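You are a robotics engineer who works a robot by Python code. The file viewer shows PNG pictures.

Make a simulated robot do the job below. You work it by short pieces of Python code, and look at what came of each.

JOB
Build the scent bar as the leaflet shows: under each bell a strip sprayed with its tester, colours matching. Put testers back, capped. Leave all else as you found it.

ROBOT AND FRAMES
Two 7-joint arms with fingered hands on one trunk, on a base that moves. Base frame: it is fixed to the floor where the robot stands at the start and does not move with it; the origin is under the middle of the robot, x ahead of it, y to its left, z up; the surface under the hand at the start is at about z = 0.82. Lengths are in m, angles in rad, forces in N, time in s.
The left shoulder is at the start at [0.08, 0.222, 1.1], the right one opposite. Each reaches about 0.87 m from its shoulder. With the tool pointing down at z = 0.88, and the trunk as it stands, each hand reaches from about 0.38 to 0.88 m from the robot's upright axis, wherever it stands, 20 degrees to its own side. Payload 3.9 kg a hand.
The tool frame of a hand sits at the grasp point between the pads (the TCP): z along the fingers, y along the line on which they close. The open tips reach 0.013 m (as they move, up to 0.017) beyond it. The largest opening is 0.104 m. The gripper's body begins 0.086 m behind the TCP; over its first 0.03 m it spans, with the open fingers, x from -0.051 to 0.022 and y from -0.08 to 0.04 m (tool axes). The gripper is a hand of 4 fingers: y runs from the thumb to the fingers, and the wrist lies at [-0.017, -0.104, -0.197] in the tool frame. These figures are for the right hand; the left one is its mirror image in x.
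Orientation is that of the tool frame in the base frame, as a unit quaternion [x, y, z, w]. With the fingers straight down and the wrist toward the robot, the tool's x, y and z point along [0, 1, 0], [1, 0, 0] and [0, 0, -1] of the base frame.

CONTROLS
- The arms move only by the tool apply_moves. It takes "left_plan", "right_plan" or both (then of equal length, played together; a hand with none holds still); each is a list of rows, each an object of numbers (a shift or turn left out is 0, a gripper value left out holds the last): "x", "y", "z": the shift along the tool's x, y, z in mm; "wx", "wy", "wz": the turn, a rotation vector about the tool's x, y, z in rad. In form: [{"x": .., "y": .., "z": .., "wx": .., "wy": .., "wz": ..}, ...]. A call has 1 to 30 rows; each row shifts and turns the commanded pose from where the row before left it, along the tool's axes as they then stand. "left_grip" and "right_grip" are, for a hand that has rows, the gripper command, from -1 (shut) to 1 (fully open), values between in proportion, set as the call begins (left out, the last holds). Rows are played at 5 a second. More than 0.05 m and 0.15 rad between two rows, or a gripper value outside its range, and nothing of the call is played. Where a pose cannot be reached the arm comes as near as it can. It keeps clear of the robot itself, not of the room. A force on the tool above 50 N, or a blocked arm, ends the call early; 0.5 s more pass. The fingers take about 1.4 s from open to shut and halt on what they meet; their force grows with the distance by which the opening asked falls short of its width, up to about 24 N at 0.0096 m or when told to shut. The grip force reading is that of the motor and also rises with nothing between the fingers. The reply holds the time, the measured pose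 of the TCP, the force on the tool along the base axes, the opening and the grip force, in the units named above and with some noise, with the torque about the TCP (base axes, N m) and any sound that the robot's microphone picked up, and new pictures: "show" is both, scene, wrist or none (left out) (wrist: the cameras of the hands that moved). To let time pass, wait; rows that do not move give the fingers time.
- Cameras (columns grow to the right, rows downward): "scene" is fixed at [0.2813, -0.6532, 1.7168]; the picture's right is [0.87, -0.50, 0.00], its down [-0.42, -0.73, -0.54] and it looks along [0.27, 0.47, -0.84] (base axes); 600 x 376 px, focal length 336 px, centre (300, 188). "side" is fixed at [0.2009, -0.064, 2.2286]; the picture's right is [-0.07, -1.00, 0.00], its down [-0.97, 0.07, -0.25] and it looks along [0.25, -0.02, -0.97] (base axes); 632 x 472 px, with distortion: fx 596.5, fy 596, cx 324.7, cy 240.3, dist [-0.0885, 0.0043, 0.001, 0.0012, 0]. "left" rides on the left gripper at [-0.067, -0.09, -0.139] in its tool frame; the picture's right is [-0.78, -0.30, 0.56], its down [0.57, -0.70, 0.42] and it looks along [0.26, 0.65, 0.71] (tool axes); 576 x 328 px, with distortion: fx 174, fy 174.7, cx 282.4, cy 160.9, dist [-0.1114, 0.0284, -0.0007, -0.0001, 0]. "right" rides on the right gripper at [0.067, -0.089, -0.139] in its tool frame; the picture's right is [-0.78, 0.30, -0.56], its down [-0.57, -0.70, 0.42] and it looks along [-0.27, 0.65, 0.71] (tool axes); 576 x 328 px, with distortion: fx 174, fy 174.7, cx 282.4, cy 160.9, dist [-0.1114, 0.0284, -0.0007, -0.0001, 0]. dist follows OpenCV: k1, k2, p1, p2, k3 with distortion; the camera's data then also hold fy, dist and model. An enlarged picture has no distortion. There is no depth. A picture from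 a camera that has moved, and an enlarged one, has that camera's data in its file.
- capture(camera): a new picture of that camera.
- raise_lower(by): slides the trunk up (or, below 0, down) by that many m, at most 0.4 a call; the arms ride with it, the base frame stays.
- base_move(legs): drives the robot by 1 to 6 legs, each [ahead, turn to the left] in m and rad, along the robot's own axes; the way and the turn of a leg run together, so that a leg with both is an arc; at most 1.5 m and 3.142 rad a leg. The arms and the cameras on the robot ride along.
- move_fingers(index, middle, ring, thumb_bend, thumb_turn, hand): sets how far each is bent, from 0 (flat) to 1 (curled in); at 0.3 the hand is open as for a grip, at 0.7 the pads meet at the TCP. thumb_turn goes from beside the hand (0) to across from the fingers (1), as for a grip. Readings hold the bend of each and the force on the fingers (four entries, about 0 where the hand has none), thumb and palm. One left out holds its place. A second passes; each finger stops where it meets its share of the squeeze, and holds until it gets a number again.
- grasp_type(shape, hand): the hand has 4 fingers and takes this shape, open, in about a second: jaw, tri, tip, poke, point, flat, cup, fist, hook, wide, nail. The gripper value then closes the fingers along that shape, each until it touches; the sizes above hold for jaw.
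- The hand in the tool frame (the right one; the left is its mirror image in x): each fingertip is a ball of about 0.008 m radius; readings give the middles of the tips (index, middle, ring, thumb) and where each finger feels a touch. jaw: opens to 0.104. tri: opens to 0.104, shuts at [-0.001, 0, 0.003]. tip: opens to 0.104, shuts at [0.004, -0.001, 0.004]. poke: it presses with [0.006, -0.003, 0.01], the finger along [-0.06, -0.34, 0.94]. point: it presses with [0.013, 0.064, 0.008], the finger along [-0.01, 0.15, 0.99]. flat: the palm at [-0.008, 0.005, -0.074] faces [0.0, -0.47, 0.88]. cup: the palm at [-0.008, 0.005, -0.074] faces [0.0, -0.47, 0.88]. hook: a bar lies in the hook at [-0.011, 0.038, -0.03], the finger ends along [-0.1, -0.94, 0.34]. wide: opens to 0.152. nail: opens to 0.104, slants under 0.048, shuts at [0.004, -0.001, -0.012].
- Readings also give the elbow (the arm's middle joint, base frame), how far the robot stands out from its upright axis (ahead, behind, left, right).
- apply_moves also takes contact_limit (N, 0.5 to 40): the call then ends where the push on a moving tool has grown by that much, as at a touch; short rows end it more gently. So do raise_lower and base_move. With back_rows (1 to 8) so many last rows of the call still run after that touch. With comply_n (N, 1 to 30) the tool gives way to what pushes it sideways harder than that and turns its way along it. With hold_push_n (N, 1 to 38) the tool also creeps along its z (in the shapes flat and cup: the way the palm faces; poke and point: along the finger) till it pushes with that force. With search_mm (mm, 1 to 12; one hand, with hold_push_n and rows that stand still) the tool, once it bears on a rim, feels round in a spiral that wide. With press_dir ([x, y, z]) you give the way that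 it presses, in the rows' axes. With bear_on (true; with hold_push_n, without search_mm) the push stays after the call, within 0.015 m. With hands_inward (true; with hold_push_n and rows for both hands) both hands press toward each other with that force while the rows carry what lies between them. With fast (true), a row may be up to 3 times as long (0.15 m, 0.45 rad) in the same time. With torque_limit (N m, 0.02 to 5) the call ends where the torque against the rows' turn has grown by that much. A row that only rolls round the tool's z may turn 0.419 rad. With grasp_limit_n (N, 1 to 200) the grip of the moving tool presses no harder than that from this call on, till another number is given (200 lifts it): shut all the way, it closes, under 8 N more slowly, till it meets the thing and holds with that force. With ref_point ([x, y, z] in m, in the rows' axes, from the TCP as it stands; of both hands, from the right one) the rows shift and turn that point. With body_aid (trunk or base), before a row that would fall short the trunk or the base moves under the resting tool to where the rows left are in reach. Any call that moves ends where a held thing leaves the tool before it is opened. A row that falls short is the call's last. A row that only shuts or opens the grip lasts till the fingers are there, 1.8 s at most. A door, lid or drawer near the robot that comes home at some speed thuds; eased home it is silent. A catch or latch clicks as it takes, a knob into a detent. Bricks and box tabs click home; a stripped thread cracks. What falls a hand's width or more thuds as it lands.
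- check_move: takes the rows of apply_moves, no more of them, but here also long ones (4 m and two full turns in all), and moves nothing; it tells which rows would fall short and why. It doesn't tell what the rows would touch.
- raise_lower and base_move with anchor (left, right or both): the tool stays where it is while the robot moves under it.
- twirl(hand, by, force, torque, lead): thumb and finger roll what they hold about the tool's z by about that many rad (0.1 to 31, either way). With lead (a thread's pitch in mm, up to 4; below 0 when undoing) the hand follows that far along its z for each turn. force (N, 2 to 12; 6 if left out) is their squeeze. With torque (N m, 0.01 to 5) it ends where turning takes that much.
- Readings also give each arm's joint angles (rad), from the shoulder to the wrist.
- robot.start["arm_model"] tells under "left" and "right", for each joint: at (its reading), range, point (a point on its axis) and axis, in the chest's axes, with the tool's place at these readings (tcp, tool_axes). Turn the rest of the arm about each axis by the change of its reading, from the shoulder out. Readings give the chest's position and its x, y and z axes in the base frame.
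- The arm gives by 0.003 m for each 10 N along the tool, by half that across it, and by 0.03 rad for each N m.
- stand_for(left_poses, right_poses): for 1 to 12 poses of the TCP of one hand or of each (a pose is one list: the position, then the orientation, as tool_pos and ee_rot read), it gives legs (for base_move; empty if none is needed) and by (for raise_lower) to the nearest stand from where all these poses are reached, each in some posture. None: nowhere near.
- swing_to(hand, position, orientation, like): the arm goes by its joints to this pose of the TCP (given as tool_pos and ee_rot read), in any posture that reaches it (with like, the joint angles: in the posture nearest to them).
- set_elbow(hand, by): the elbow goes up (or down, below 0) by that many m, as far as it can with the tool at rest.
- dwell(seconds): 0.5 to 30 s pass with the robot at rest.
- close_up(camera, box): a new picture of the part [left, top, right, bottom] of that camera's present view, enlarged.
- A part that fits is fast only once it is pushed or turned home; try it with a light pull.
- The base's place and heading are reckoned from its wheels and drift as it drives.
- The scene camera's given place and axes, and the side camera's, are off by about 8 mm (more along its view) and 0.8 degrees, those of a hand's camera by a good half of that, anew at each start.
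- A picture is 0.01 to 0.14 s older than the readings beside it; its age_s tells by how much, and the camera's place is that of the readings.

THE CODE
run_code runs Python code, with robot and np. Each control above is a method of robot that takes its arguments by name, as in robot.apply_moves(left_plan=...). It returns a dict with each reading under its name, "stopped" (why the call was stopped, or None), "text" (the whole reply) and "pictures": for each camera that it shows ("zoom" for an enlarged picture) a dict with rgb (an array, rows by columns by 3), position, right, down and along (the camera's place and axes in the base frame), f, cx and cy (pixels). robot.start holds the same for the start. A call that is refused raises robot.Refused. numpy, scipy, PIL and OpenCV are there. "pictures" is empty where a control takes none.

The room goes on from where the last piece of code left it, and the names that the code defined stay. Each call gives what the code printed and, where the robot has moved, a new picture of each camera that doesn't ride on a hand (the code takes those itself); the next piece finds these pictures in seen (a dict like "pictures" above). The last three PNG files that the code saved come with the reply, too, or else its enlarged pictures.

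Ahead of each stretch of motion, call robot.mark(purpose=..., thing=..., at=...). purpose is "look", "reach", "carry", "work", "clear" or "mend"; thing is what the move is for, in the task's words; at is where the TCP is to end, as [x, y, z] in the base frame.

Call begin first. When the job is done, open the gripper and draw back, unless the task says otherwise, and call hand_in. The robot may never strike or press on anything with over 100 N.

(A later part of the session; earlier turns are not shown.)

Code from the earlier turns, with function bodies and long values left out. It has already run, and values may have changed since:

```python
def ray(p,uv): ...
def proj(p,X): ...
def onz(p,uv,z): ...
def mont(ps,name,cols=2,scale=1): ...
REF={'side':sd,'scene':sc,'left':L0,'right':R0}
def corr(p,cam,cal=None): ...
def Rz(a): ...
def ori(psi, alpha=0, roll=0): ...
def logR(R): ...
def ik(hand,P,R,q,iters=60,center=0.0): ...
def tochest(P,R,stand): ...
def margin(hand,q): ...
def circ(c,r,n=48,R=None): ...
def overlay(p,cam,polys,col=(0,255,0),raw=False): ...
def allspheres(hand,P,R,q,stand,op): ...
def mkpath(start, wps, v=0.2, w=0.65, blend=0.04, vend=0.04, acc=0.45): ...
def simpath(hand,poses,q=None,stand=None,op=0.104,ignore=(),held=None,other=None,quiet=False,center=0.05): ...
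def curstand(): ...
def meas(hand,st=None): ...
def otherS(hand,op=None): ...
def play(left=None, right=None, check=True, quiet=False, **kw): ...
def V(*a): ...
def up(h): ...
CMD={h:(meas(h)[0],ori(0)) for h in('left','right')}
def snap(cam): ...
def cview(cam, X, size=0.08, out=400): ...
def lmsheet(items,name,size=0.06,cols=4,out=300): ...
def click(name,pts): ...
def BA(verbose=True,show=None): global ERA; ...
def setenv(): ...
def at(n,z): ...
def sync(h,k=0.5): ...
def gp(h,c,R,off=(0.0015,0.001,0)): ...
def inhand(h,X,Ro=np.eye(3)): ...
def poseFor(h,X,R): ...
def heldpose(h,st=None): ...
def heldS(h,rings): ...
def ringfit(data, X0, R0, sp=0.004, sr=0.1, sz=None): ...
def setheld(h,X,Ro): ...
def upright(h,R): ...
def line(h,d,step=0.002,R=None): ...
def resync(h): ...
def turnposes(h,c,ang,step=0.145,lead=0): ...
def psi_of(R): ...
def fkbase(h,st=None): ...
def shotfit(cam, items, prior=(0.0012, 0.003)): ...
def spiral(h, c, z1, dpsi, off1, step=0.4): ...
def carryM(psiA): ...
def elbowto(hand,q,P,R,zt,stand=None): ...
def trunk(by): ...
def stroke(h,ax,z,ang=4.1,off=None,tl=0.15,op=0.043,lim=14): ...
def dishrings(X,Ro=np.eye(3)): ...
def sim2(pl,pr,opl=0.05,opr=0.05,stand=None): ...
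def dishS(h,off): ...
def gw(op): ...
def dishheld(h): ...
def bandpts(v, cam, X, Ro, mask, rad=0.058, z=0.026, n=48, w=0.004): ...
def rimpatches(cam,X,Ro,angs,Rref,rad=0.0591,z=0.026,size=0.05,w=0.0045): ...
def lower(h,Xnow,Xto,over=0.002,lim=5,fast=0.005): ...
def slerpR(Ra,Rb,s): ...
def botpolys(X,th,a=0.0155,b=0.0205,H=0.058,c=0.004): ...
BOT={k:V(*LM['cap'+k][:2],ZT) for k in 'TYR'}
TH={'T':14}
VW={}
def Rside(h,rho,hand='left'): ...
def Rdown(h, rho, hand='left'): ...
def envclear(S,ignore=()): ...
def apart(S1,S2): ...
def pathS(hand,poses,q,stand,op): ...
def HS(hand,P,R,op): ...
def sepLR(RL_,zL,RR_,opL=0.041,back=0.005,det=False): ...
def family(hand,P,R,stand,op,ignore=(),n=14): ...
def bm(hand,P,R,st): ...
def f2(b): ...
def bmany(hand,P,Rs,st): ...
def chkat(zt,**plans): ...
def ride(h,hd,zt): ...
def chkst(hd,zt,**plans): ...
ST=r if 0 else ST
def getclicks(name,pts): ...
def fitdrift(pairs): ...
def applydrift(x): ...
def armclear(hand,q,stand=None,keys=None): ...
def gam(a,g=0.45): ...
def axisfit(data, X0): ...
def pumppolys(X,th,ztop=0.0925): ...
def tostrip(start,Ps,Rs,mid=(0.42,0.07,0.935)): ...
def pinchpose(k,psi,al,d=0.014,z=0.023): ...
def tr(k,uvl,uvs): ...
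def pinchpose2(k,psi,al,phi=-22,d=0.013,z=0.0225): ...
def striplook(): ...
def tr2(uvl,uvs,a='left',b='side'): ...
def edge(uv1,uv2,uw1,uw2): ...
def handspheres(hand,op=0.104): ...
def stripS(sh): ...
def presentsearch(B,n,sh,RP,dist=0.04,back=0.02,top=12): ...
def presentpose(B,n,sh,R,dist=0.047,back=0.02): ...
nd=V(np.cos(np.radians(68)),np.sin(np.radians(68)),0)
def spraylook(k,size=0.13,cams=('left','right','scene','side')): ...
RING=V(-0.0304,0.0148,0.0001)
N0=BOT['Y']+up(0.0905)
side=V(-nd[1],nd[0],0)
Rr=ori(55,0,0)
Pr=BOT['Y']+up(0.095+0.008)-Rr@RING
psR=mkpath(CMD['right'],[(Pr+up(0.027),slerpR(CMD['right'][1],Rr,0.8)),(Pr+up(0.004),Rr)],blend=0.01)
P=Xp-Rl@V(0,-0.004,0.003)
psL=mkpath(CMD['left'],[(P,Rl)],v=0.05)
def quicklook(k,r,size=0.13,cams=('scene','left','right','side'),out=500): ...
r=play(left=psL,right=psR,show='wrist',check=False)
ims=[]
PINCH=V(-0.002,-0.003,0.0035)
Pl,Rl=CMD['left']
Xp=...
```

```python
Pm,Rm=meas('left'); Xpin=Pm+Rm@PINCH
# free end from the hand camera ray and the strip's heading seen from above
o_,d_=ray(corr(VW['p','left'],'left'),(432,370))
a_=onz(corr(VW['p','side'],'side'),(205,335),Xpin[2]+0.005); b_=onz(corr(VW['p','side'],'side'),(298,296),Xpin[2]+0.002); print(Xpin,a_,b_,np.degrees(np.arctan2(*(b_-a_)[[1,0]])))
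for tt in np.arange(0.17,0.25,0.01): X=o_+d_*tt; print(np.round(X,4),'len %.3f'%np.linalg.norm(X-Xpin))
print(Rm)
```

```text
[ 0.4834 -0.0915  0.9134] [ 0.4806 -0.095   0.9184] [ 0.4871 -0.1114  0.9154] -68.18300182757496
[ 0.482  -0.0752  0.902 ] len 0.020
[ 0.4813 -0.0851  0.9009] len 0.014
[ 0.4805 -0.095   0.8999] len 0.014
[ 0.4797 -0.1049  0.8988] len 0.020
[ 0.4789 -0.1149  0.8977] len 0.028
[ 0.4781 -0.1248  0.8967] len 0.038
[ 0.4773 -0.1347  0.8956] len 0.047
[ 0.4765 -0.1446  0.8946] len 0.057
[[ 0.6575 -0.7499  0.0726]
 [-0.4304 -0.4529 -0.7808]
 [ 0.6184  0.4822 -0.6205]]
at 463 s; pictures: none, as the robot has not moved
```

```python
def hv(h,e=0): h=np.radians(h); e=np.radians(e); return V(np.cos(h)*np.cos(e),np.sin(h)*np.cos(e),np.sin(e))
t_=Rm.T@hv(-85,-10); n_=Rm.T@hv(5,0); n_-=t_*(t_@n_); n_/=np.linalg.norm(n_)
SH_={'end':PINCH+t_*0.058,'t':t_,'n':n_}
RPs=[otherS('left',0.015)]; RPs=[(RPs[0][0]+up(z),RPs[0][1]) for z in (0,-0.011)]
cands=[]
for dist in [0.046]:
  for psi in range(-130,30,10):
    for al in range(-30,70,10):
        for ro in range(-60,61,10):
            R=ori(psi,al,ro); f=abs((R@n_)@nd)
            if f<0.7: continue
            P,_=presentpose(BOT['Y'],68,SH_,R,dist,0.03)
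            if ((P+R@PINCH)-N0)@nd<dist-0.004: continue
            S=HS('left',P,R,0.0); SS=stripS(SH_); S2=(np.vstack([S[0],P+SS[0]@R.T]),np.concatenate([S[1],SS[1]]))
            e,k=envclear(S2); a=min(apart(S2,x) for x in RPs)
            ang=np.linalg.norm(logR(R@Rm.T))
            cands.append((min(e,a,0.016)+0.02*f-0.003*ang,psi,al,ro,round(f,2),round(e,3),k,round(a,3),round(ang,2),P,R))
cands.sort(key=lambda o:-o[0])
for c_ in cands[:14]:
    P,R=c_[-2:]; print(c_[1:4],[float(x) if not isinstance(x,str) else x for x in c_[4:9]],np.round(R@t_,2),end=' ')
    Rh_=slerpR(Rl,R,0.5)
    ps=mkpath(CMD['left'],[(Pl+nd*0.025+up(0.012),slerpR(Rl,R,0.1)),(P+nd*0.025+up(0.015),slerpR(Rl,R,0.8)),(P,R)],blend=0.015)
    o=simpath('left',ps,op=0.0,center=0,other=RPs[0])
```

```text
(-100, 40, 50) [0.75, 0.02, 'botY', 0.013, 0.43] [ 0.46 -0.89 -0.03] left rows 6 ikerr 0.000 margin 0.79 self 0.107 dq 0.12 elbowz 1.08 [(-7, 'bellY', 5, 'arm'), (-4, 'knobY', 3, 'arm'), (14, 'other', 5, 'hand')] q [ 0.3   0.58 -0.86  1.36 -0.73  0.8   0.28]
(-110, 30, 60) [0.7, 0.021, 'capY', 0.013, 0.51] [ 0.44 -0.9   0.01] left rows 7 ikerr 0.000 margin 0.79 self 0.108 dq 0.11 elbowz 1.08 [(-2, 'bellY', 6, 'arm'), (-1, 'knobY', 4, 'arm'), (13, 'other', 6, 'hand')] q [ 0.29  0.59 -0.86  1.4  -0.81  0.77  0.14]
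(-80, 50, 60) [0.87, 0.014, 'bellY', 0.01, 0.71] [ 0.62 -0.77  0.15] left rows 8 ikerr 0.000 margin 0.81 self 0.089 dq 0.12 elbowz 1.05 [(-10, 'bellY', 4, 'arm'), (-6, 'knobY', 3, 'arm'), (13, 'other', 7, 'hand'), (19, 'rail', 7, 'arm'), (23, 'table', 7, 'hand'), (30, 'bellR', 7, 'hand'), (31, 'botY', 7, 'hand')] q [ 0.07  0.44 -0.74  1.43 -0.72  0.68 -0.06]
(-100, 40, 60) [0.74, 0.011, 'knobY', 0.013, 0.53] [ 0.46 -0.89  0.08] left rows 7 ikerr 0.000 margin 0.79 self 0.102 dq 0.10 elbowz 1.07 [(-14, 'bellY', 5, 'arm'), (-8, 'knobY', 4, 'arm'), (16, 'other', 6, 'hand')] q [ 0.24  0.54 -0.82  1.36 -0.74  0.81  0.07]
(-80, 50, 50) [0.88, 0.019, 'bellY', 0.008, 0.66] [ 0.64 -0.76  0.07] left rows 8 ikerr 0.000 margin 0.80 self 0.093 dq 0.11 elbowz 1.05 [(-7, 'bellY', 4, 'arm'), (-6, 'knobY', 3, 'arm'), (10, 'other', 7, 'hand'), (29, 'rail', 7, 'arm'), (34, 'botY', 7, 'hand')] q [ 0.1   0.47 -0.76  1.44 -0.69  0.66  0.13]
(-90, 50, 10) [0.73, 0.012, 'botY', 0.011, 0.72] [ 0.42 -0.86 -0.27] left rows 8 ikerr 0.000 margin 0.78 self 0.104 dq 0.07 elbowz 1.08 [(-15, 'bellY', 7, 'arm'), (-5, 'knobY', 5, 'arm'), (11, 'other', 7, 'hand')] q [ 0.39  0.56 -0.92  1.25 -0.52  0.87  0.85]
(-110, 30, 50) [0.7, 0.018, 'botY', 0.01, 0.4] [ 0.43 -0.9  -0.11] left rows 6 ikerr 0.000 margin 0.79 self 0.109 dq 0.14 elbowz 1.09 [(10, 'other', 5, 'hand'), (12, 'knobY', 3, 'arm'), (14, 'bellY', 5, 'arm')] q [ 0.37  0.64 -0.92  1.4  -0.81  0.76  0.38]
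(-90, 40, 60) [0.84, 0.025, 'botY', 0.008, 0.67] [ 0.6  -0.79  0.08] left rows 8 ikerr 0.000 margin 0.80 self 0.099 dq 0.12 elbowz 1.05 [(-1, 'knobY', 3, 'arm'), (0, 'bellY', 5, 'arm'), (9, 'other', 7, 'hand'), (33, 'botY', 7, 'hand')] q [ 0.12  0.51 -0.78  1.48 -0.78  0.61  0.06]
(-90, 40, 50) [0.85, 0.023, 'botY', 0.007, 0.59] [ 0.61 -0.79 -0.03] left rows 7 ikerr 0.000 margin 0.80 self 0.106 dq 0.14 elbowz 1.06 [(1, 'knobY', 3, 'arm'), (7, 'bellY', 4, 'arm'), (7, 'other', 6, 'hand')] q [ 0.18  0.56 -0.83  1.49 -0.77  0.59  0.28]
(-100, 40, 40) [0.75, 0.016, 'botY', 0.008, 0.38] [ 0.45 -0.88 -0.13] left rows 6 ikerr 0.000 margin 0.79 self 0.108 dq 0.13 elbowz 1.09 [(2, 'bellY', 5, 'arm'), (4, 'knobY', 3, 'arm'), (12, 'other', 5, 'hand')] q [ 0.36  0.61 -0.9   1.35 -0.71  0.8   0.48]
(-80, 50, 0) [0.75, 0.01, 'knobY', 0.009, 0.96] [ 0.52 -0.79 -0.34] left rows 10 ikerr 0.000 margin 0.78 self 0.105 dq 0.08 elbowz 1.07 [(-9, 'bellY', 7, 'arm'), (-6, 'knobY', 5, 'arm'), (9, 'other', 9, 'hand')] q [ 0.29  0.57 -0.88  1.38 -0.48  0.67  0.97]
(-90, 50, 20) [0.76, 0.009, 'knobY', 0.008, 0.6] [ 0.46 -0.86 -0.19] left rows 7 ikerr 0.000 margin 0.78 self 0.103 dq 0.08 elbowz 1.08 [(-16, 'bellY', 6, 'arm'), (-6, 'knobY', 4, 'arm'), (9, 'other', 6, 'hand')] q [ 0.35  0.56 -0.89  1.28 -0.55  0.85  0.69]
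(-100, 40, 10) [0.73, 0.007, 'botY', 0.009, 0.63] [ 0.31 -0.86 -0.41] left rows 7 ikerr 0.000 margin 0.78 self 0.108 dq 0.12 elbowz 1.11 [(9, 'other', 6, 'hand'), (20, 'knobY', 6, 'arm'), (24, 'bellY', 6, 'arm')] q [ 0.56  0.61 -1.03  1.22 -0.63  0.9   1.02]
(-90, 40, 0) [0.79, 0.007, 'botY', 0.009, 0.87] [ 0.37 -0.79 -0.48] left rows 9 ikerr 0.000 margin 0.79 self 0.108 dq 0.11 elbowz 1.11 [(9, 'other', 8, 'hand'), (19, 'knobY', 2, 'arm'), (21, 'bellY', 8, 'arm')] q [ 0.5   0.65 -1.02  1.32 -0.6   0.73  1.2 ]
at 463 s; pictures: none, as the robot has not moved
```

```python
def armsim(hand,ps,q=None,op=0.0,others=(),ignore=('table',),held=None):
    q=np.array(ST[hand+'_joint angles']) if q is None else q; st=curstand(); we=(9,None); wo=9; m=9; err=0
    for P,R in ps:
        q,e=ik(hand,*tochest(P,R,st),q,12,0); err=max(err,e); m=min(m,margin(hand,q))
        S=allspheres(hand,P,R,q,st,op); we=min(we,envclear(S,ignore),key=lambda a:a[0])
        for O in others: wo=min(wo,apart(S,O))
    return we,wo,m,err,q
print(armsim('left',[CMD['left']],others=RPs)[:3])
cands=[]
for dist in [0.06]:
  for psi in range(-120,10,10):
    for al in range(-10,60,10):
        for ro in range(-50,61,10):
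            R=ori(psi,al,ro); f=abs((R@n_)@nd)
            if f<0.75: continue
            P,_=presentpose(BOT['Y'],68,SH_,R,dist,0.03)
            if ((P+R@PINCH)-N0)@nd<dist-0.004: continue
            S=HS('left',P,R,0.0); e,k=envclear(S); a=min(apart(S,x) for x in RPs)
            if min(e,a)<0.008: continue
            ps=mkpath(CMD['left'],[(Pl+nd*0.02+up(0.02),slerpR(Rl,R,0.15)),(P+nd*0.012+up(0.015),slerpR(Rl,R,0.8)),(P,R)],blend=0.015)
            we,wo,m,err,q=armsim('left',ps,others=RPs)
            cands.append((min(we[0],wo,0.018)+0.02*f,psi,al,ro,round(f,2),round(we[0],3),we[1],round(wo,3),len(ps),P,R))
cands.sort(key=lambda o:-o[0])
for c_ in cands[:12]: print(c_[1:4],[float(x) if not isinstance(x,str) else x for x in c_[4:9]],np.round(c_[-1]@t_,2),np.round(c_[-2],3))
```

```text
((np.float64(0.020607751292215246), 'knobY'), np.float64(0.012294539280663076), np.float64(0.7833446406235864))
(-90, 30, 0) [0.86, 0.023, 'knobY', 0.015, 9.0] [ 0.37 -0.7  -0.61] [ 0.5   -0.081  0.931]
(-60, -10, -30) [0.95, 0.024, 'knobY', 0.013, 16.0] [-0.05 -0.19 -0.98] [ 0.514 -0.096  0.938]
(-70, 0, -30) [0.94, 0.024, 'knobY', 0.013, 15.0] [-0.01 -0.32 -0.95] [ 0.513 -0.092  0.938]
(-70, 10, -20) [0.93, 0.022, 'knobY', 0.013, 14.0] [ 0.22 -0.39 -0.89] [ 0.506 -0.09   0.937]
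(-80, 10, -30) [0.9, 0.024, 'knobY', 0.014, 14.0] [-0.01 -0.45 -0.89] [ 0.513 -0.089  0.937]
(-90, 10, -30) [0.89, 0.025, 'knobY', 0.014, 13.0] [-0.09 -0.44 -0.89] [ 0.515 -0.09   0.937]
(-80, 20, -20) [0.88, 0.023, 'knobY', 0.014, 12.0] [ 0.2  -0.55 -0.81] [ 0.506 -0.085  0.935]
(-80, 30, -10) [0.86, 0.021, 'knobY', 0.014, 11.0] [ 0.38 -0.64 -0.67] [ 0.501 -0.082  0.932]
(-70, 0, -40) [0.9, 0.014, 'leaflet', 0.013, 15.0] [-0.16 -0.37 -0.91] [ 0.518 -0.091  0.936]
(-60, 0, -30) [0.9, 0.022, 'knobY', 0.013, 16.0] [ 0.05 -0.32 -0.95] [ 0.512 -0.092  0.938]
(-90, 20, -20) [0.87, 0.024, 'knobY', 0.014, 12.0] [ 0.1  -0.58 -0.81] [ 0.509 -0.085  0.935]
(-90, 30, -10) [0.83, 0.023, 'knobY', 0.015, 10.0] [ 0.26 -0.7  -0.67] [ 0.504 -0.081  0.932]
at 463 s; pictures: none, as the robot has not moved
```

```python
R=ori(-85,25,-8); P,_=presentpose(BOT['Y'],68,SH_,R,0.06,0.03)
psL=mkpath(CMD['left'],[(Pl+nd*0.02+up(0.02),slerpR(Rl,R,0.15)),(P+nd*0.012+up(0.015),slerpR(Rl,R,0.8)),(P,R)],blend=0.015)
print(armsim('left',psL,others=RPs)[:4])
Pr0,Rr=CMD['right']; dR=hv(-23)*0.0039+hv(67)*0.002
psR=[(Pr0+dR*s,Rr) for s in (0,0,0,0.3,0.7,1)]
robot.mark(purpose='carry',thing='yellow strip',at=[float(v) for v in P])
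r=play(left=psL,right=psR,show='wrist',check=False)
print(r['left_fingertips'])
quicklook('Y',r,size=0.15)
```

```text
((np.float64(0.022626918655972085), 'knobY'), np.float64(0.014172873257399996), np.float64(0.8090046392161414), np.float64(0.00018640090652694344))
t 465.1 stopped: None {'right_touch': [[0.0054, 0.0062, 0.0041], [-0.0081, 0.0067, 0.0036], None, [0.0002, -0.0118, 0.0039]], "left joints allow a turn about the tool's z of": [6.283, -3.84], "right joints allow a turn about the tool's z of": [6.283, -1.222]}
  left [ 0.5027 -0.0834  0.9345] dcmd [0.7 0.1 1.1] [-0.2 -0.1 -0.1] F [0.2, 1.0, 0.2] T [-0.03, 0.01, -0.02] op 0.0 gf 3.3 ff [0.1, 0.1, 0.1, 0.0, 0.1, 0.0] 
     q [0.724, 0.773, -1.215, 1.403, -0.744, 0.581, 1.674] elbow [0.3079, 0.3497, 1.1636] chestz 1.3128
  right [ 0.4553 -0.1485  0.9264] dcmd [-1.7  1.2  0.6] [ 0.1 -0.3  0.1] F [-1.2, 0.4, 0.4] T [0.01, -0.01, -0.01] op 0.0152 gf 9.1 ff [4.7, 5.3, 0.0, 0.1, 8.8, 0.0] 
     q [1.85, 0.867, -2.361, 1.848, -2.503, -0.035, -1.976] elbow [0.3032, -0.3681, 1.4261] chestz 1.3128
[[-0.0064, 0.0023, 0.0034], [0.0114, -0.0037, -0.0519], [0.0294, -0.0057, -0.0598], [0.0029, -0.0081, 0.0035]]
at 465 s; pictures: scene, side, b.png
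```

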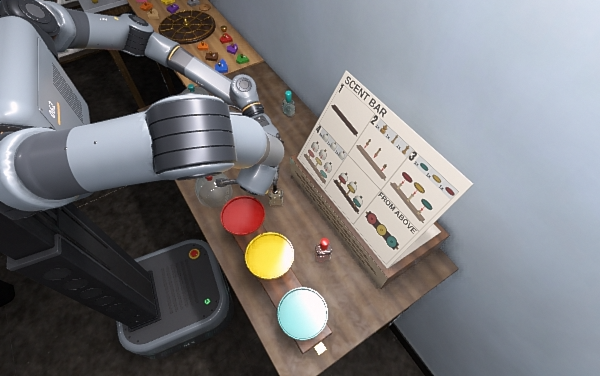

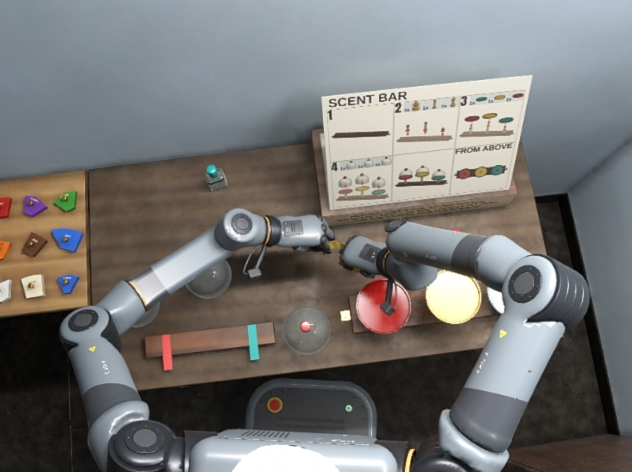

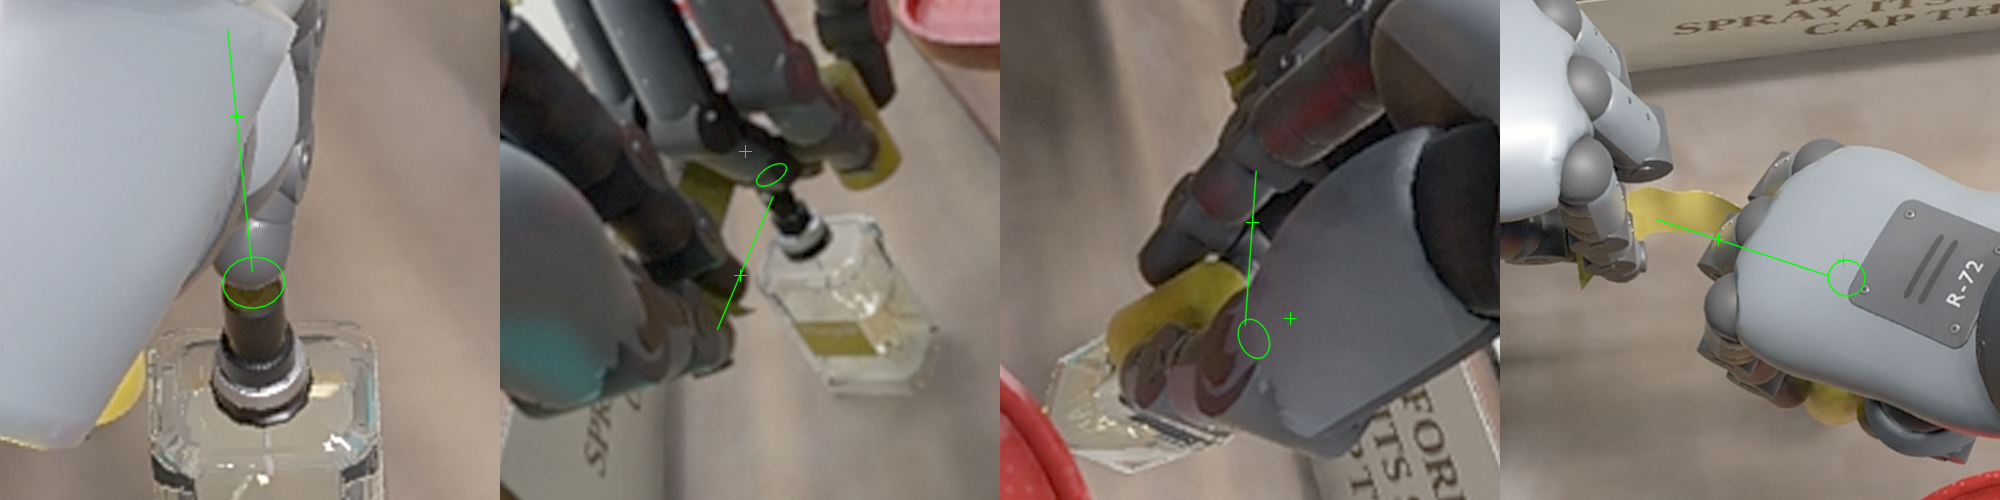

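```python
Pm,Rm=meas('left'); Xpin=Pm+Rm@PINCH
ims=[]
Xv=Xpin+hv(-100,-10)*0.03
for cam,s in (('left',0.08),('side',0.08),('right',0.09)):
    v=cview(cam,Xv,s,660); VW['p',cam]=v; ims.append(gam(v['rgb'],0.5))
mont(ims,'b.png',3,1)
```

```text
at 465 s; pictures: b.png
```

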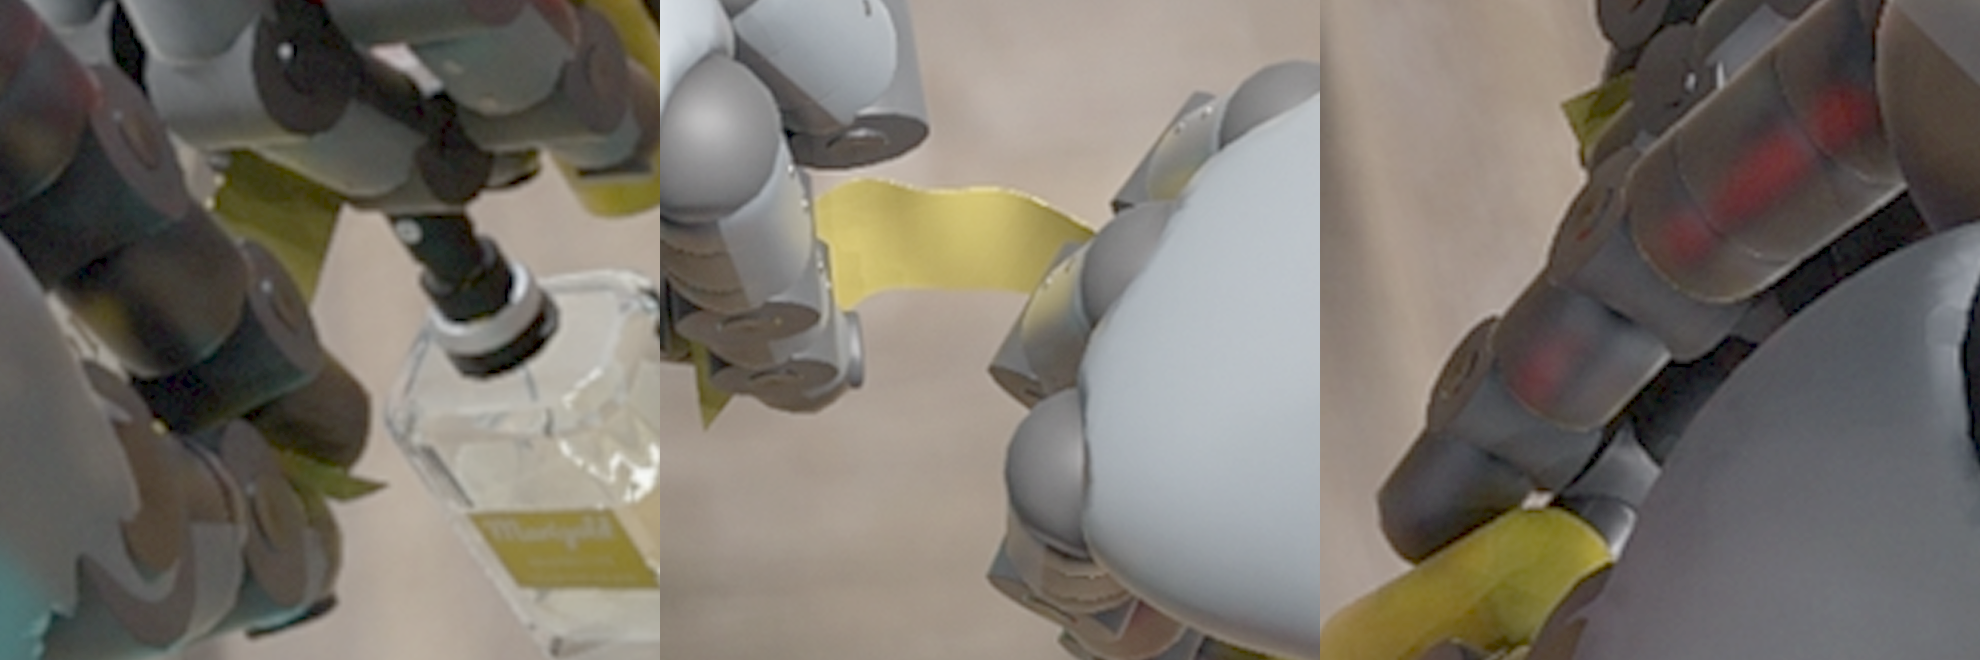

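```python
def onplane(cam1,uv,cam2,uw1,uw2):
    o1,d1=ray(corr(VW['p',cam1],cam1),uv); o2,d3=ray(corr(VW['p',cam2],cam2),uw1); _,d4=ray(corr(VW['p',cam2],cam2),uw2); n2=np.cross(d3,d4)
    return o1+d1*((o2-o1)@n2)/(d1@n2)
for uv in [(311,300),(328,250),(342,200)]:
    X=onplane('left',uv,'side',(220,290),(370,292)); print('near edge',np.round(X,4),np.round(X-Xpin,4))
for uv in [(215,205),(232,158)]:
    X=onplane('left',uv,'side',(225,182),(400,205)); print('far edge?',np.round(X,4),np.round(X-Xpin,4))
print(Xpin,N0)
```

```text
near edge [ 0.4994 -0.1246  0.922 ] [-0.0007 -0.0422 -0.0084]
near edge [ 0.4992 -0.1417  0.9176] [-0.0008 -0.0593 -0.0128]
near edge [ 0.4988 -0.1597  0.9137] [-0.0012 -0.0773 -0.0167]
far edge? [ 0.5048 -0.1306  0.9375] [ 0.0048 -0.0482  0.0071]
far edge? [ 0.5028 -0.141   0.9373] [ 0.0028 -0.0586  0.0069]
[ 0.5    -0.0824  0.9304] [ 0.486  -0.1553  0.9092]
at 465 s; pictures: none, as the robot has not moved
```

```python
t_=Rm.T@hv(-86,-3); n_=Rm.T@V(-0.72,-0.05,0.69); n_-=t_*(t_@n_); n_/=np.linalg.norm(n_); print(t_,n_)
SH_={'end':PINCH+t_*0.058,'t':t_,'n':n_}
RPs=[otherS('left',0.015)]; RPs=[(RPs[0][0]+up(z),RPs[0][1]) for z in (0,-0.011)]
Pl,Rl=CMD['left']
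def search2(B,n,SH_,RPs,dists=(0.055,0.065),back=0.026,fmin=0.7,top=12,lift=0.0):
    nd=hv(n); N0=B+up(0.0905); Pl,Rl=CMD['left']; cands=[]
    for dist in dists:
      for psi in range(-130,30,10):
        for al in range(-20,61,10):
            for ro in range(-50,61,10):
                R=ori(psi,al,ro); f=abs((R@SH_['n'])@nd)
                if f<fmin: continue
                P,_=presentpose(B,n,SH_,R,dist,back)
                if ((P+R@PINCH)-N0)@nd<dist-0.004: continue
                S=HS('left',P,R,0.0); e,k=envclear(S); a=min(apart(S,x) for x in RPs); SS=stripS(SH_); SW=(P+SS[0]@R.T,SS[1])
                if min(e,a)<0.008 or min(apart(SW,x) for x in RPs)<0.004: continue
                cands.append([min(e,a,0.016)+0.02*f-0.002*np.linalg.norm(logR(R@Rl.T))-0.2*(dist-0.055),psi,al,ro,dist,round(f,2),P,R])
    cands.sort(key=lambda o:-o[0]); out=[]
    for c in cands[:60]:
        P,R=c[-2:]
        ps=mkpath(CMD['left'],[(Pl+nd*0.02+up(lift),slerpR(Rl,R,0.15)),(P+nd*0.012+up(0.008+lift),slerpR(Rl,R,0.8)),(P,R)],blend=0.015)
        we,wo,m,err,q=armsim('left',ps,others=RPs)
        if err>0.002: continue
        out.append((min(we[0],wo,0.016)+0.02*c[5]-0.0003*len(ps)-0.2*(c[4]-0.055),*c[1:6],round(we[0],3),we[1],round(wo,3),len(ps),ps))
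    out.sort(key=lambda o:-o[0])
    for c_ in out[:top]: print(c_[1:4],[float(x) if not isinstance(x,str) else x for x in c_[4:10]],np.round(c_[-1][-1][1]@SH_['t'],2),np.round(c_[-1][-1][0],3))
    return out
out=search2(BOT['Y'],68,SH_,RPs)
```

```text
[-0.0071  0.8808  0.4734] [-0.8117  0.2715 -0.5172]
(-40, -20, -10) [0.065, 0.83, 0.048, 'lbox', 0.017, 10.0] [ 0.42 -0.53 -0.73] [ 0.501 -0.079  0.935]
(-50, -10, -10) [0.065, 0.8, 0.051, 'lbox', 0.017, 8.0] [ 0.42 -0.68 -0.61] [ 0.501 -0.075  0.931]
(-40, -20, -20) [0.055, 0.73, 0.039, 'lbox', 0.016, 10.0] [ 0.34 -0.63 -0.7 ] [ 0.5   -0.085  0.933]
(-40, -10, -10) [0.065, 0.79, 0.052, 'capY', 0.019, 9.0] [ 0.53 -0.59 -0.61] [ 0.498 -0.076  0.931]
(-50, 20, 0) [0.065, 0.75, 0.053, 'botY', 0.016, 7.0] [ 0.63 -0.76 -0.14] [ 0.493 -0.071  0.918]
(-50, 0, -10) [0.065, 0.75, 0.055, 'capY', 0.02, 8.0] [ 0.5  -0.73 -0.47] [ 0.498 -0.072  0.927]
(-60, 0, -10) [0.065, 0.73, 0.052, 'lbox', 0.019, 7.0] [ 0.36 -0.81 -0.47] [ 0.502 -0.071  0.927]
(-60, -20, -20) [0.065, 0.76, 0.031, 'leaflet', 0.018, 9.0] [ 0.11 -0.71 -0.7 ] [ 0.511 -0.075  0.933]
(-40, 0, -10) [0.065, 0.76, 0.054, 'capY', 0.02, 9.0] [ 0.62 -0.63 -0.47] [ 0.495 -0.075  0.927]
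(-50, -20, -20) [0.065, 0.76, 0.035, 'leaflet', 0.02, 9.0] [ 0.23 -0.68 -0.7 ] [ 0.508 -0.075  0.933]
(-30, -10, -10) [0.065, 0.76, 0.052, 'capY', 0.019, 10.0] [ 0.62 -0.49 -0.61] [ 0.495 -0.079  0.931]
(-50, -10, -20) [0.055, 0.7, 0.043, 'lbox', 0.015, 8.0] [ 0.34 -0.74 -0.58] [ 0.5   -0.081  0.93 ]
at 465 s; pictures: none, as the robot has not moved
```

```python
R=ori(-42,-12,-8); P,_=presentpose(BOT['Y'],68,SH_,R,0.062,0.026)
psL=mkpath(CMD['left'],[(Pl+nd*0.022,slerpR(Rl,R,0.15)),(P+nd*0.012+up(0.004),slerpR(Rl,R,0.8)),(P,R)],blend=0.015)
print(armsim('left',psL,others=RPs)[:4])
r=play(left=psL,show='wrist',check=False)
print(r['left_fingertips'])
quicklook('Y',r,size=0.15)
```

```text
((np.float64(0.048712357163586746), 'capY'), np.float64(0.013445940718599489), np.float64(0.029999999999999805), np.float64(4.874747970954917e-05))
t 467.4 stopped: None {'right_touch': [[0.0053, 0.0072, 0.0035], [-0.0094, 0.0064, 0.0041], None, [-0.0001, -0.0124, 0.0042]], "left joints allow a turn about the tool's z of": [1.92, 0.0]}
  left [ 0.4994 -0.0789  0.9336] dcmd [1.9 1.  1.5] [-0.1 -0.3 -0.1] F [0.1, -0.1, -0.1] T [0.04, 0.01, -0.01] op 0.0 gf 3.2 ff [0.1, 0.1, 0.0, 0.0, 0.0, 0.0] 
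     q [1.899, 0.492, -2.47, 1.602, -0.485, 0.075, 3.03] elbow [0.3933, 0.1914, 1.4147] chestz 1.3116
[[-0.0064, 0.0023, 0.0034], [0.0114, -0.0037, -0.0519], [0.0294, -0.0057, -0.0598], [0.0029, -0.0081, 0.0035]]
at 467 s; pictures: scene, side, b.png
```

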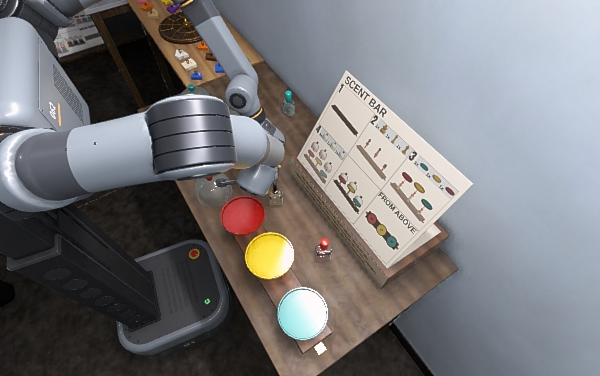

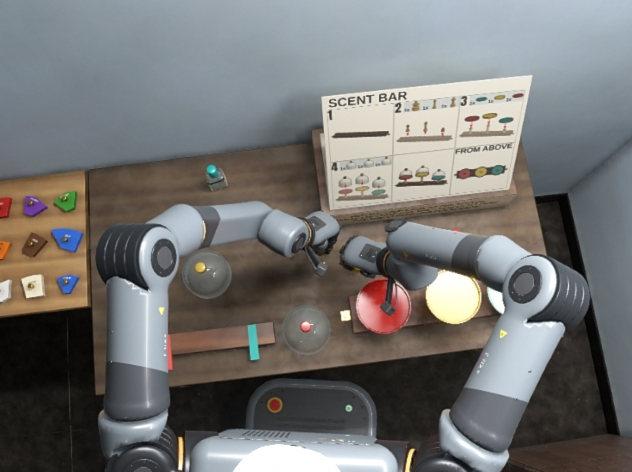

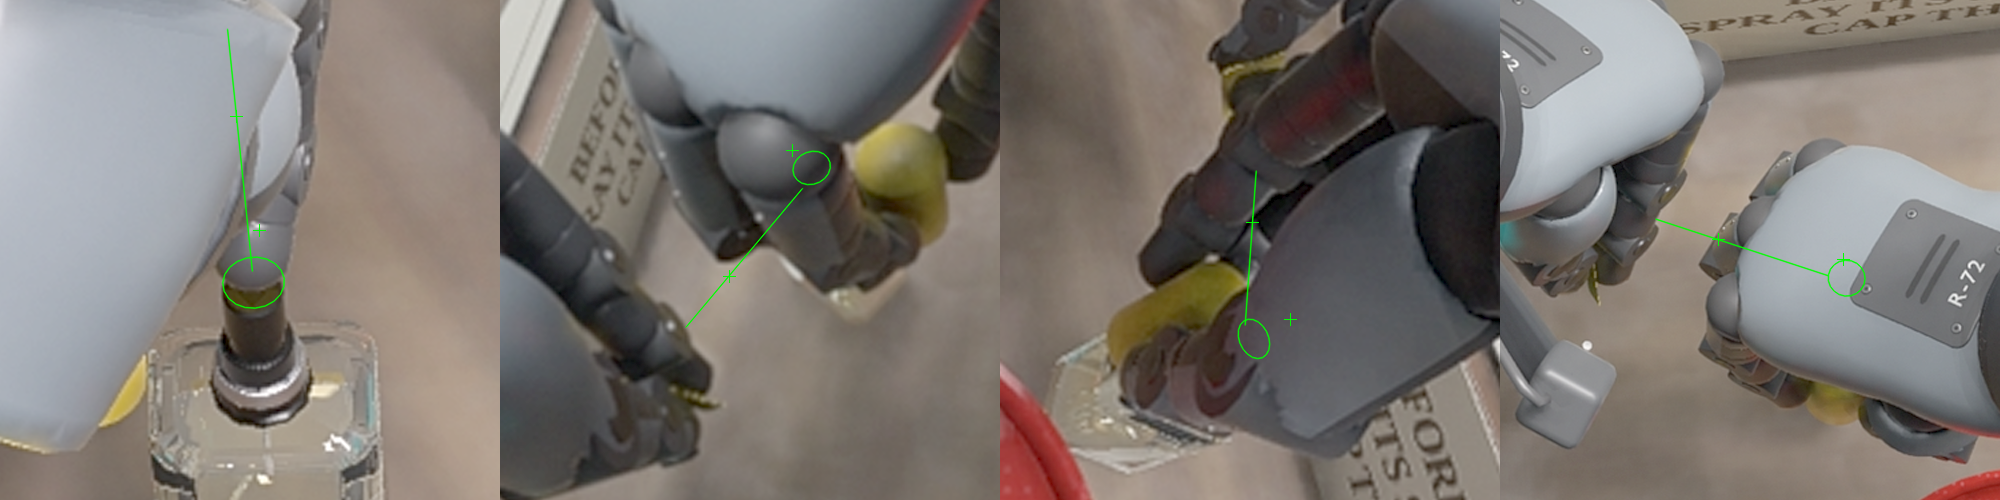

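```python
Pm,Rm=meas('left'); Xpin=Pm+Rm@PINCH
ims=[]
Xv=Xpin+hv(-25,-20)*0.025
for cam,s in (('left',0.12),('side',0.10),('right',0.13),('scene',0.16)):
    v=cview(cam,Xv,s,660); VW['p',cam]=v; w_=dict(v); w_['rgb']=gam(v['rgb'],0.5)
    ims.append(overlay(w_,cam,[Xpin,np.array([Xpin,Pm+Rm@SH_['end']])]))
mont(ims,'b.png',2,1)
```

```text
at 467 s; pictures: b.png
```

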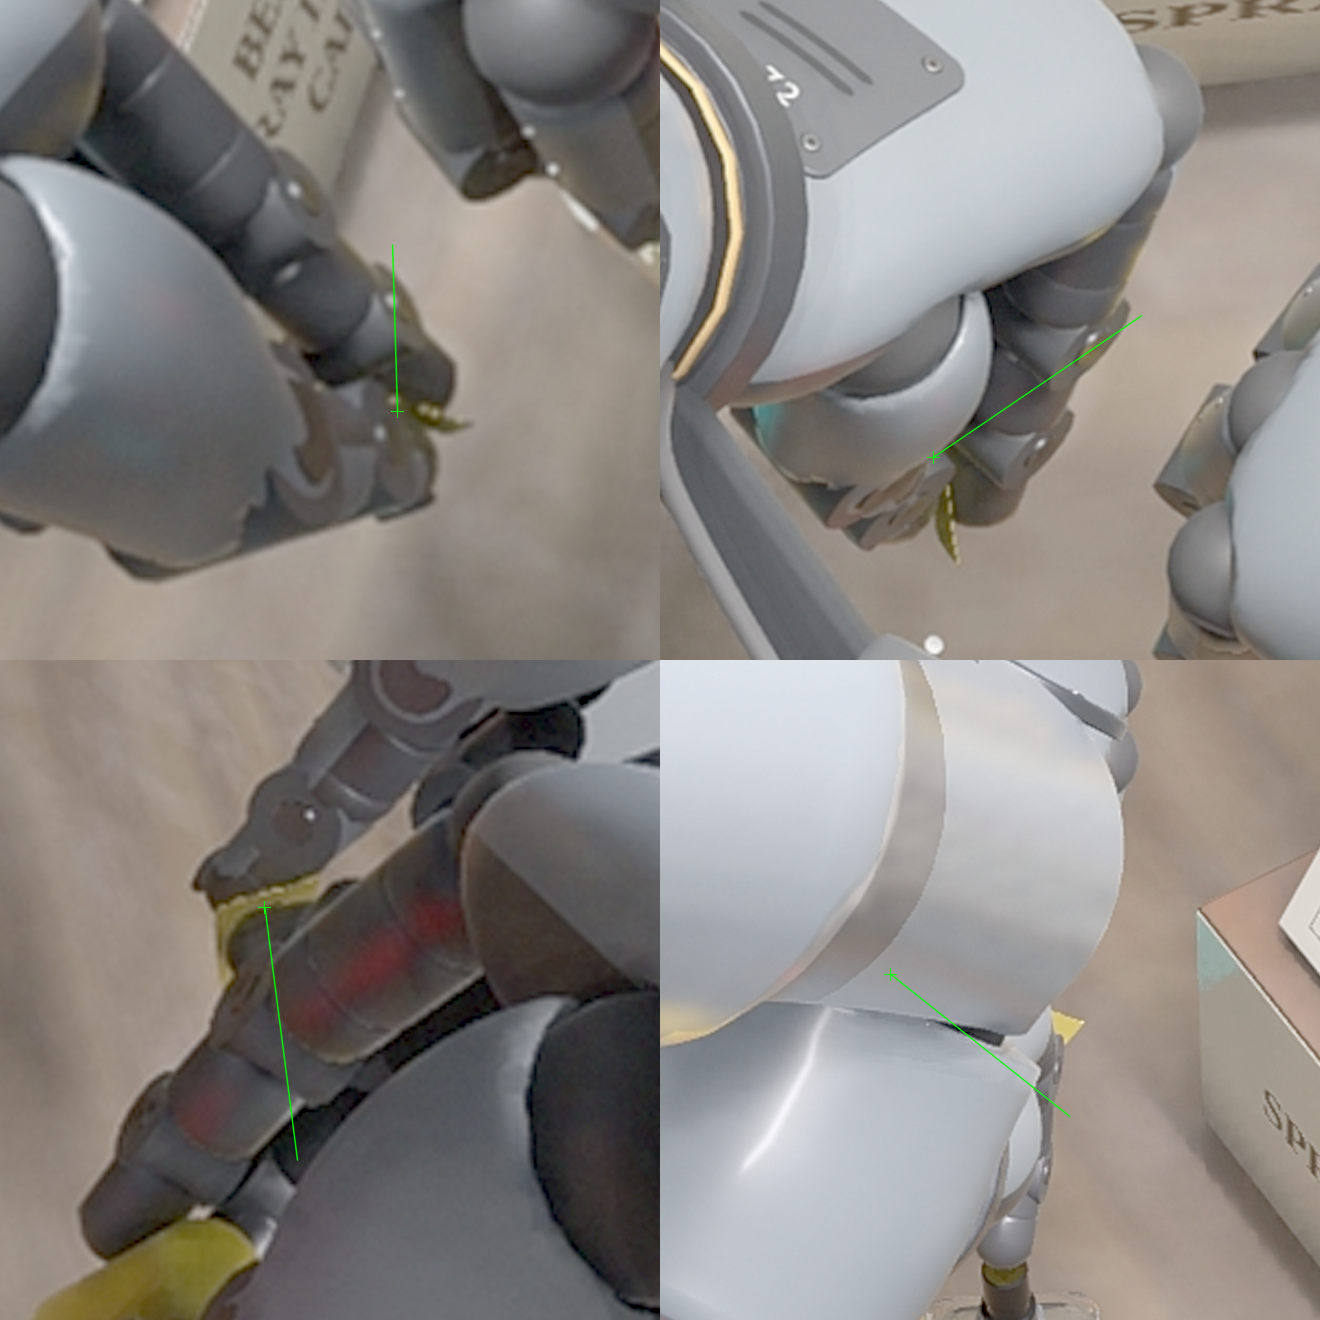

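```python
o_,d_=ray(corr(VW['p','scene'],'scene'),(423,362))
for tt in np.arange(0.90,1.06,0.01):
    X=o_+d_*tt; L_=np.linalg.norm(X-Xpin)
    if L_<0.075: print(np.round(X,4),'len %.3f'%L_,'left',np.round(proj(corr(VW['p','left'],'left'),X)),'side',np.round(proj(corr(VW['p','side'],'side'),X)),'right',np.round(proj(corr(VW['p','right'],'right'),X)),'tool',np.round(Rm.T@(X-Pm),3))
print(Xpin)
mont([gam(cview('scene',o_+d_*0.97,0.05,600)['rgb'],0.6)],'b.png',1,1)
```

```text
[ 0.519  -0.1356  0.9629] len 0.070 left [320. -11.] side [652. 228.] right [584. 467.] tool [-0.033  0.046 -0.035]
[ 0.5215 -0.1301  0.9549] len 0.063 left [315.  40.] side [612. 227.] right [544. 457.] tool [-0.026  0.046 -0.028]
[ 0.524  -0.1246  0.947 ] len 0.057 left [311.  87.] side [572. 226.] right [507. 448.] tool [-0.019  0.046 -0.021]
[ 0.5265 -0.1191  0.939 ] len 0.052 left [307. 130.] side [532. 226.] right [473. 440.] tool [-0.012  0.045 -0.013]
[ 0.5291 -0.1135  0.9311] len 0.049 left [302. 171.] side [494. 225.] right [442. 432.] tool [-0.005  0.045 -0.006]
[ 0.5316 -0.108   0.9231] len 0.048 left [299. 210.] side [455. 224.] right [413. 425.] tool [0.001 0.045 0.001]
[ 0.5341 -0.1025  0.9152] len 0.049 left [295. 245.] side [417. 224.] right [386. 419.] tool [0.008 0.044 0.009]
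[ 0.5366 -0.097   0.9072] len 0.051 left [292. 279.] side [379. 223.] right [361. 413.] tool [0.015 0.044 0.016]
[ 0.5391 -0.0914  0.8993] len 0.056 left [289. 311.] side [342. 223.] right [338. 407.] tool [0.022 0.043 0.023]
[ 0.5416 -0.0859  0.8913] len 0.062 left [286. 341.] side [306. 222.] right [316. 402.] tool [0.029 0.043 0.031]
[ 0.5441 -0.0804  0.8834] len 0.068 left [283. 369.] side [269. 222.] right [295. 397.] tool [0.036 0.043 0.038]
[ 0.4951 -0.0782  0.9311]
at 467 s; pictures: b.png
```

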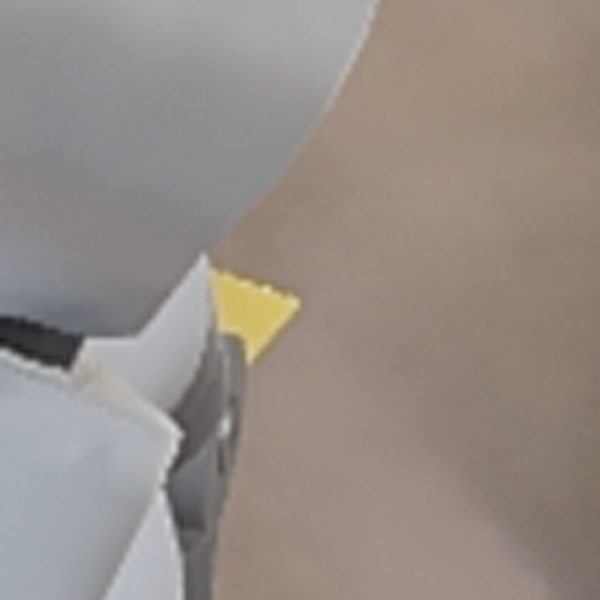

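```python
print(apart(otherS('right',0.0),RPs[0]))
sync('left',0.5); Pl,Rl=CMD['left']
dL=-nd*0.013+up(0.003)+hv(-22)*0.001
psL=[(Pl+dL*s,Rl) for s in (0.3,0.75,1)]
print(armsim('left',psL,others=RPs)[:4])
r=play(left=psL)
print(r['left_fingertips'])
v=cview('scene',o_+d_*0.99,0.08,500); VW['p','scene']=v
ims=[gam(v['rgb'],0.6)]
snap('left'); ims.append(gam(cview('left',N0+nd*0.045,0.12,500)['rgb'],0.6))
mont(ims,'b.png',2,1)
```

```text
0.015185971988249836
((np.float64(0.039688831157021424), 'capY'), np.float64(0.001957140728599604), np.float64(0.029999999999999805), np.float64(8.055234637490338e-05))
t 468.3 stopped: None {'right_touch': [[0.0047, 0.0073, 0.0041], [-0.0092, 0.0062, 0.0036], None, [-0.0003, -0.0118, 0.0044]], "left joints allow a turn about the tool's z of": [1.92, 0.0]}
  left [ 0.4952 -0.0922  0.9355] dcmd [ 0.7 -0.4 -0.4] [ 0.  -0.3 -0.1] F [0.1, 0.5, 0.1] T [0.02, -0.01, 0.02] op 0.0 gf 3.5 ff [0.1, 0.0, 0.1, 0.0, 0.1, 0.0] 
     q [1.922, 0.45, -2.475, 1.6, -0.438, 0.068, 3.03] elbow [0.3889, 0.1727, 1.4228] chestz 1.3116
[[-0.0064, 0.0023, 0.0034], [0.0114, -0.0037, -0.0519], [0.0294, -0.0057, -0.0598], [0.0029, -0.0081, 0.0035]]
at 468 s; pictures: scene, side, b.png
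```

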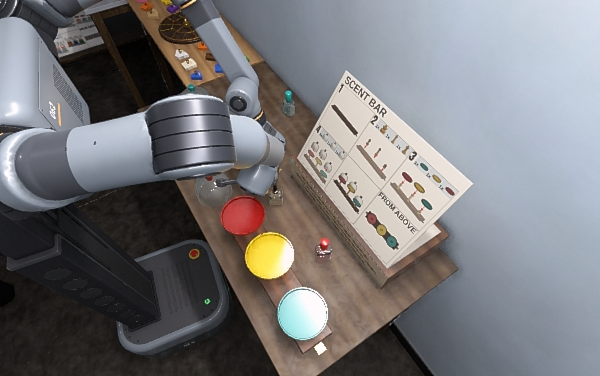

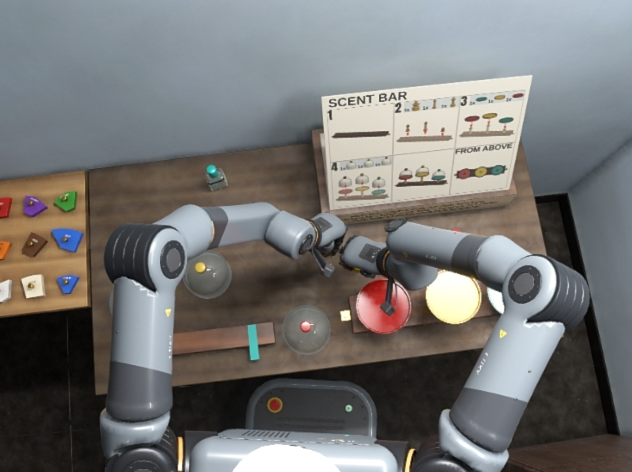

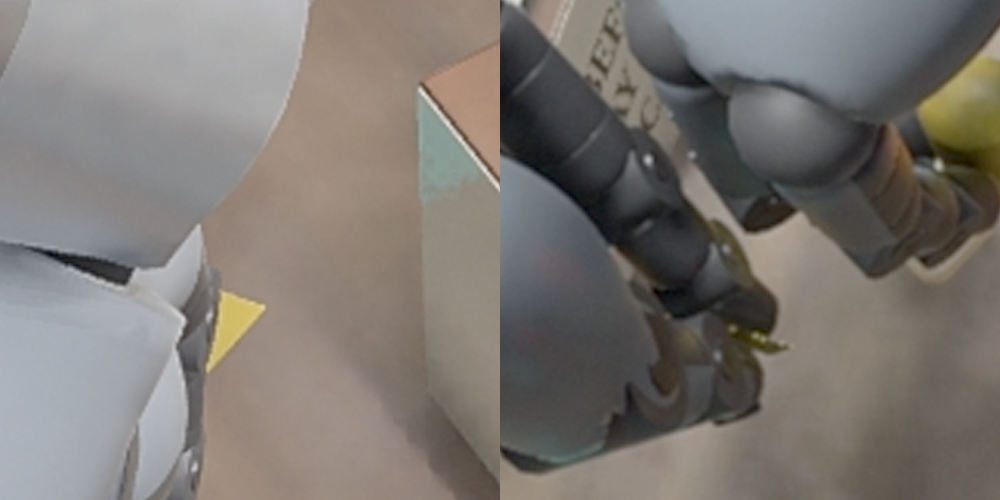

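```python
Pr,Rr=CMD['right']; PHOV=meas('right')[0]
robot.mark(purpose='work',thing='yellow tester pump',at=[float(v) for v in Pr-up(0.012)])
r=play(right=[(Pr-up(z),Rr) for z in (0.004,0.009,0.014,0.018)],contact_limit=13,show='both')
print(r['right_fingertips'],r.get('right_touch'),r.get('heard'),meas('right')[0]-PHOV)
ims=[]
for cam in ('scene','side'):
    REF[cam]=r['pictures'][cam]; ims.append(gam(cview(cam,N0+nd*0.015,0.14,700)['rgb'],0.7))
mont(ims,'b.png',2,1)
```

```text
t 469.9 stopped: stopped in row 4 (right hand): the force on the tool changed by as much as was asked; the commanded pose now lies on the row's line, as far along as the tool got {'right_touch': [[0.0052, 0.0077, 0.0043], [-0.0091, 0.0075, 0.0042], [-0.0306, 0.0099, 0.006], [-0.0008, -0.0115, 0.0044]], "right joints allow a turn about the tool's z of": [1.222, -1.222], 'heard': 'click', 'stopped in row 4 (right hand)': "the force on the tool changed by as much as was asked; the commanded pose now lies on the row's line, as far along as the tool got"}
  right [ 0.458 -0.147  0.918] dcmd [ 1.   2.7 10.2] [ 0.1 -1.1  0.2] F [-1.5, 0.2, 8.1] T [-0.06, -0.17, -0.03] op 0.0152 gf 12.5 ff [4.8, 4.7, 7.1, 0.1, 8.5, 0.1] 
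     q [1.806, 0.88, -2.327, 1.838, -2.519, -0.017, -2.0] elbow [0.3045, -0.3724, 1.414] chestz 1.3106
[[0.0076, 0.0111, 0.0034], [-0.0104, 0.0127, 0.0041], [-0.0315, 0.0129, -0.0025], [-0.0002, -0.0187, 0.005]] [[0.0052, 0.0077, 0.0043], [-0.0091, 0.0075, 0.0042], [-0.0306, 0.0099, 0.006], [-0.0008, -0.0115, 0.0044]] click [ 0.0028  0.0017 -0.0085]
Traceback (most recent call last):
  File "code194", line 7, in <module>
    REF[cam]=r['pictures'][cam]; ims.append(gam(cview(cam,N0+nd*0.015,0.14,700)['rgb'],0.7))
             ~~~~~~~~~~~~~^^^^^
KeyError: 'side'
at 470 s; pictures: scene, side, 1252_zoom.png
```

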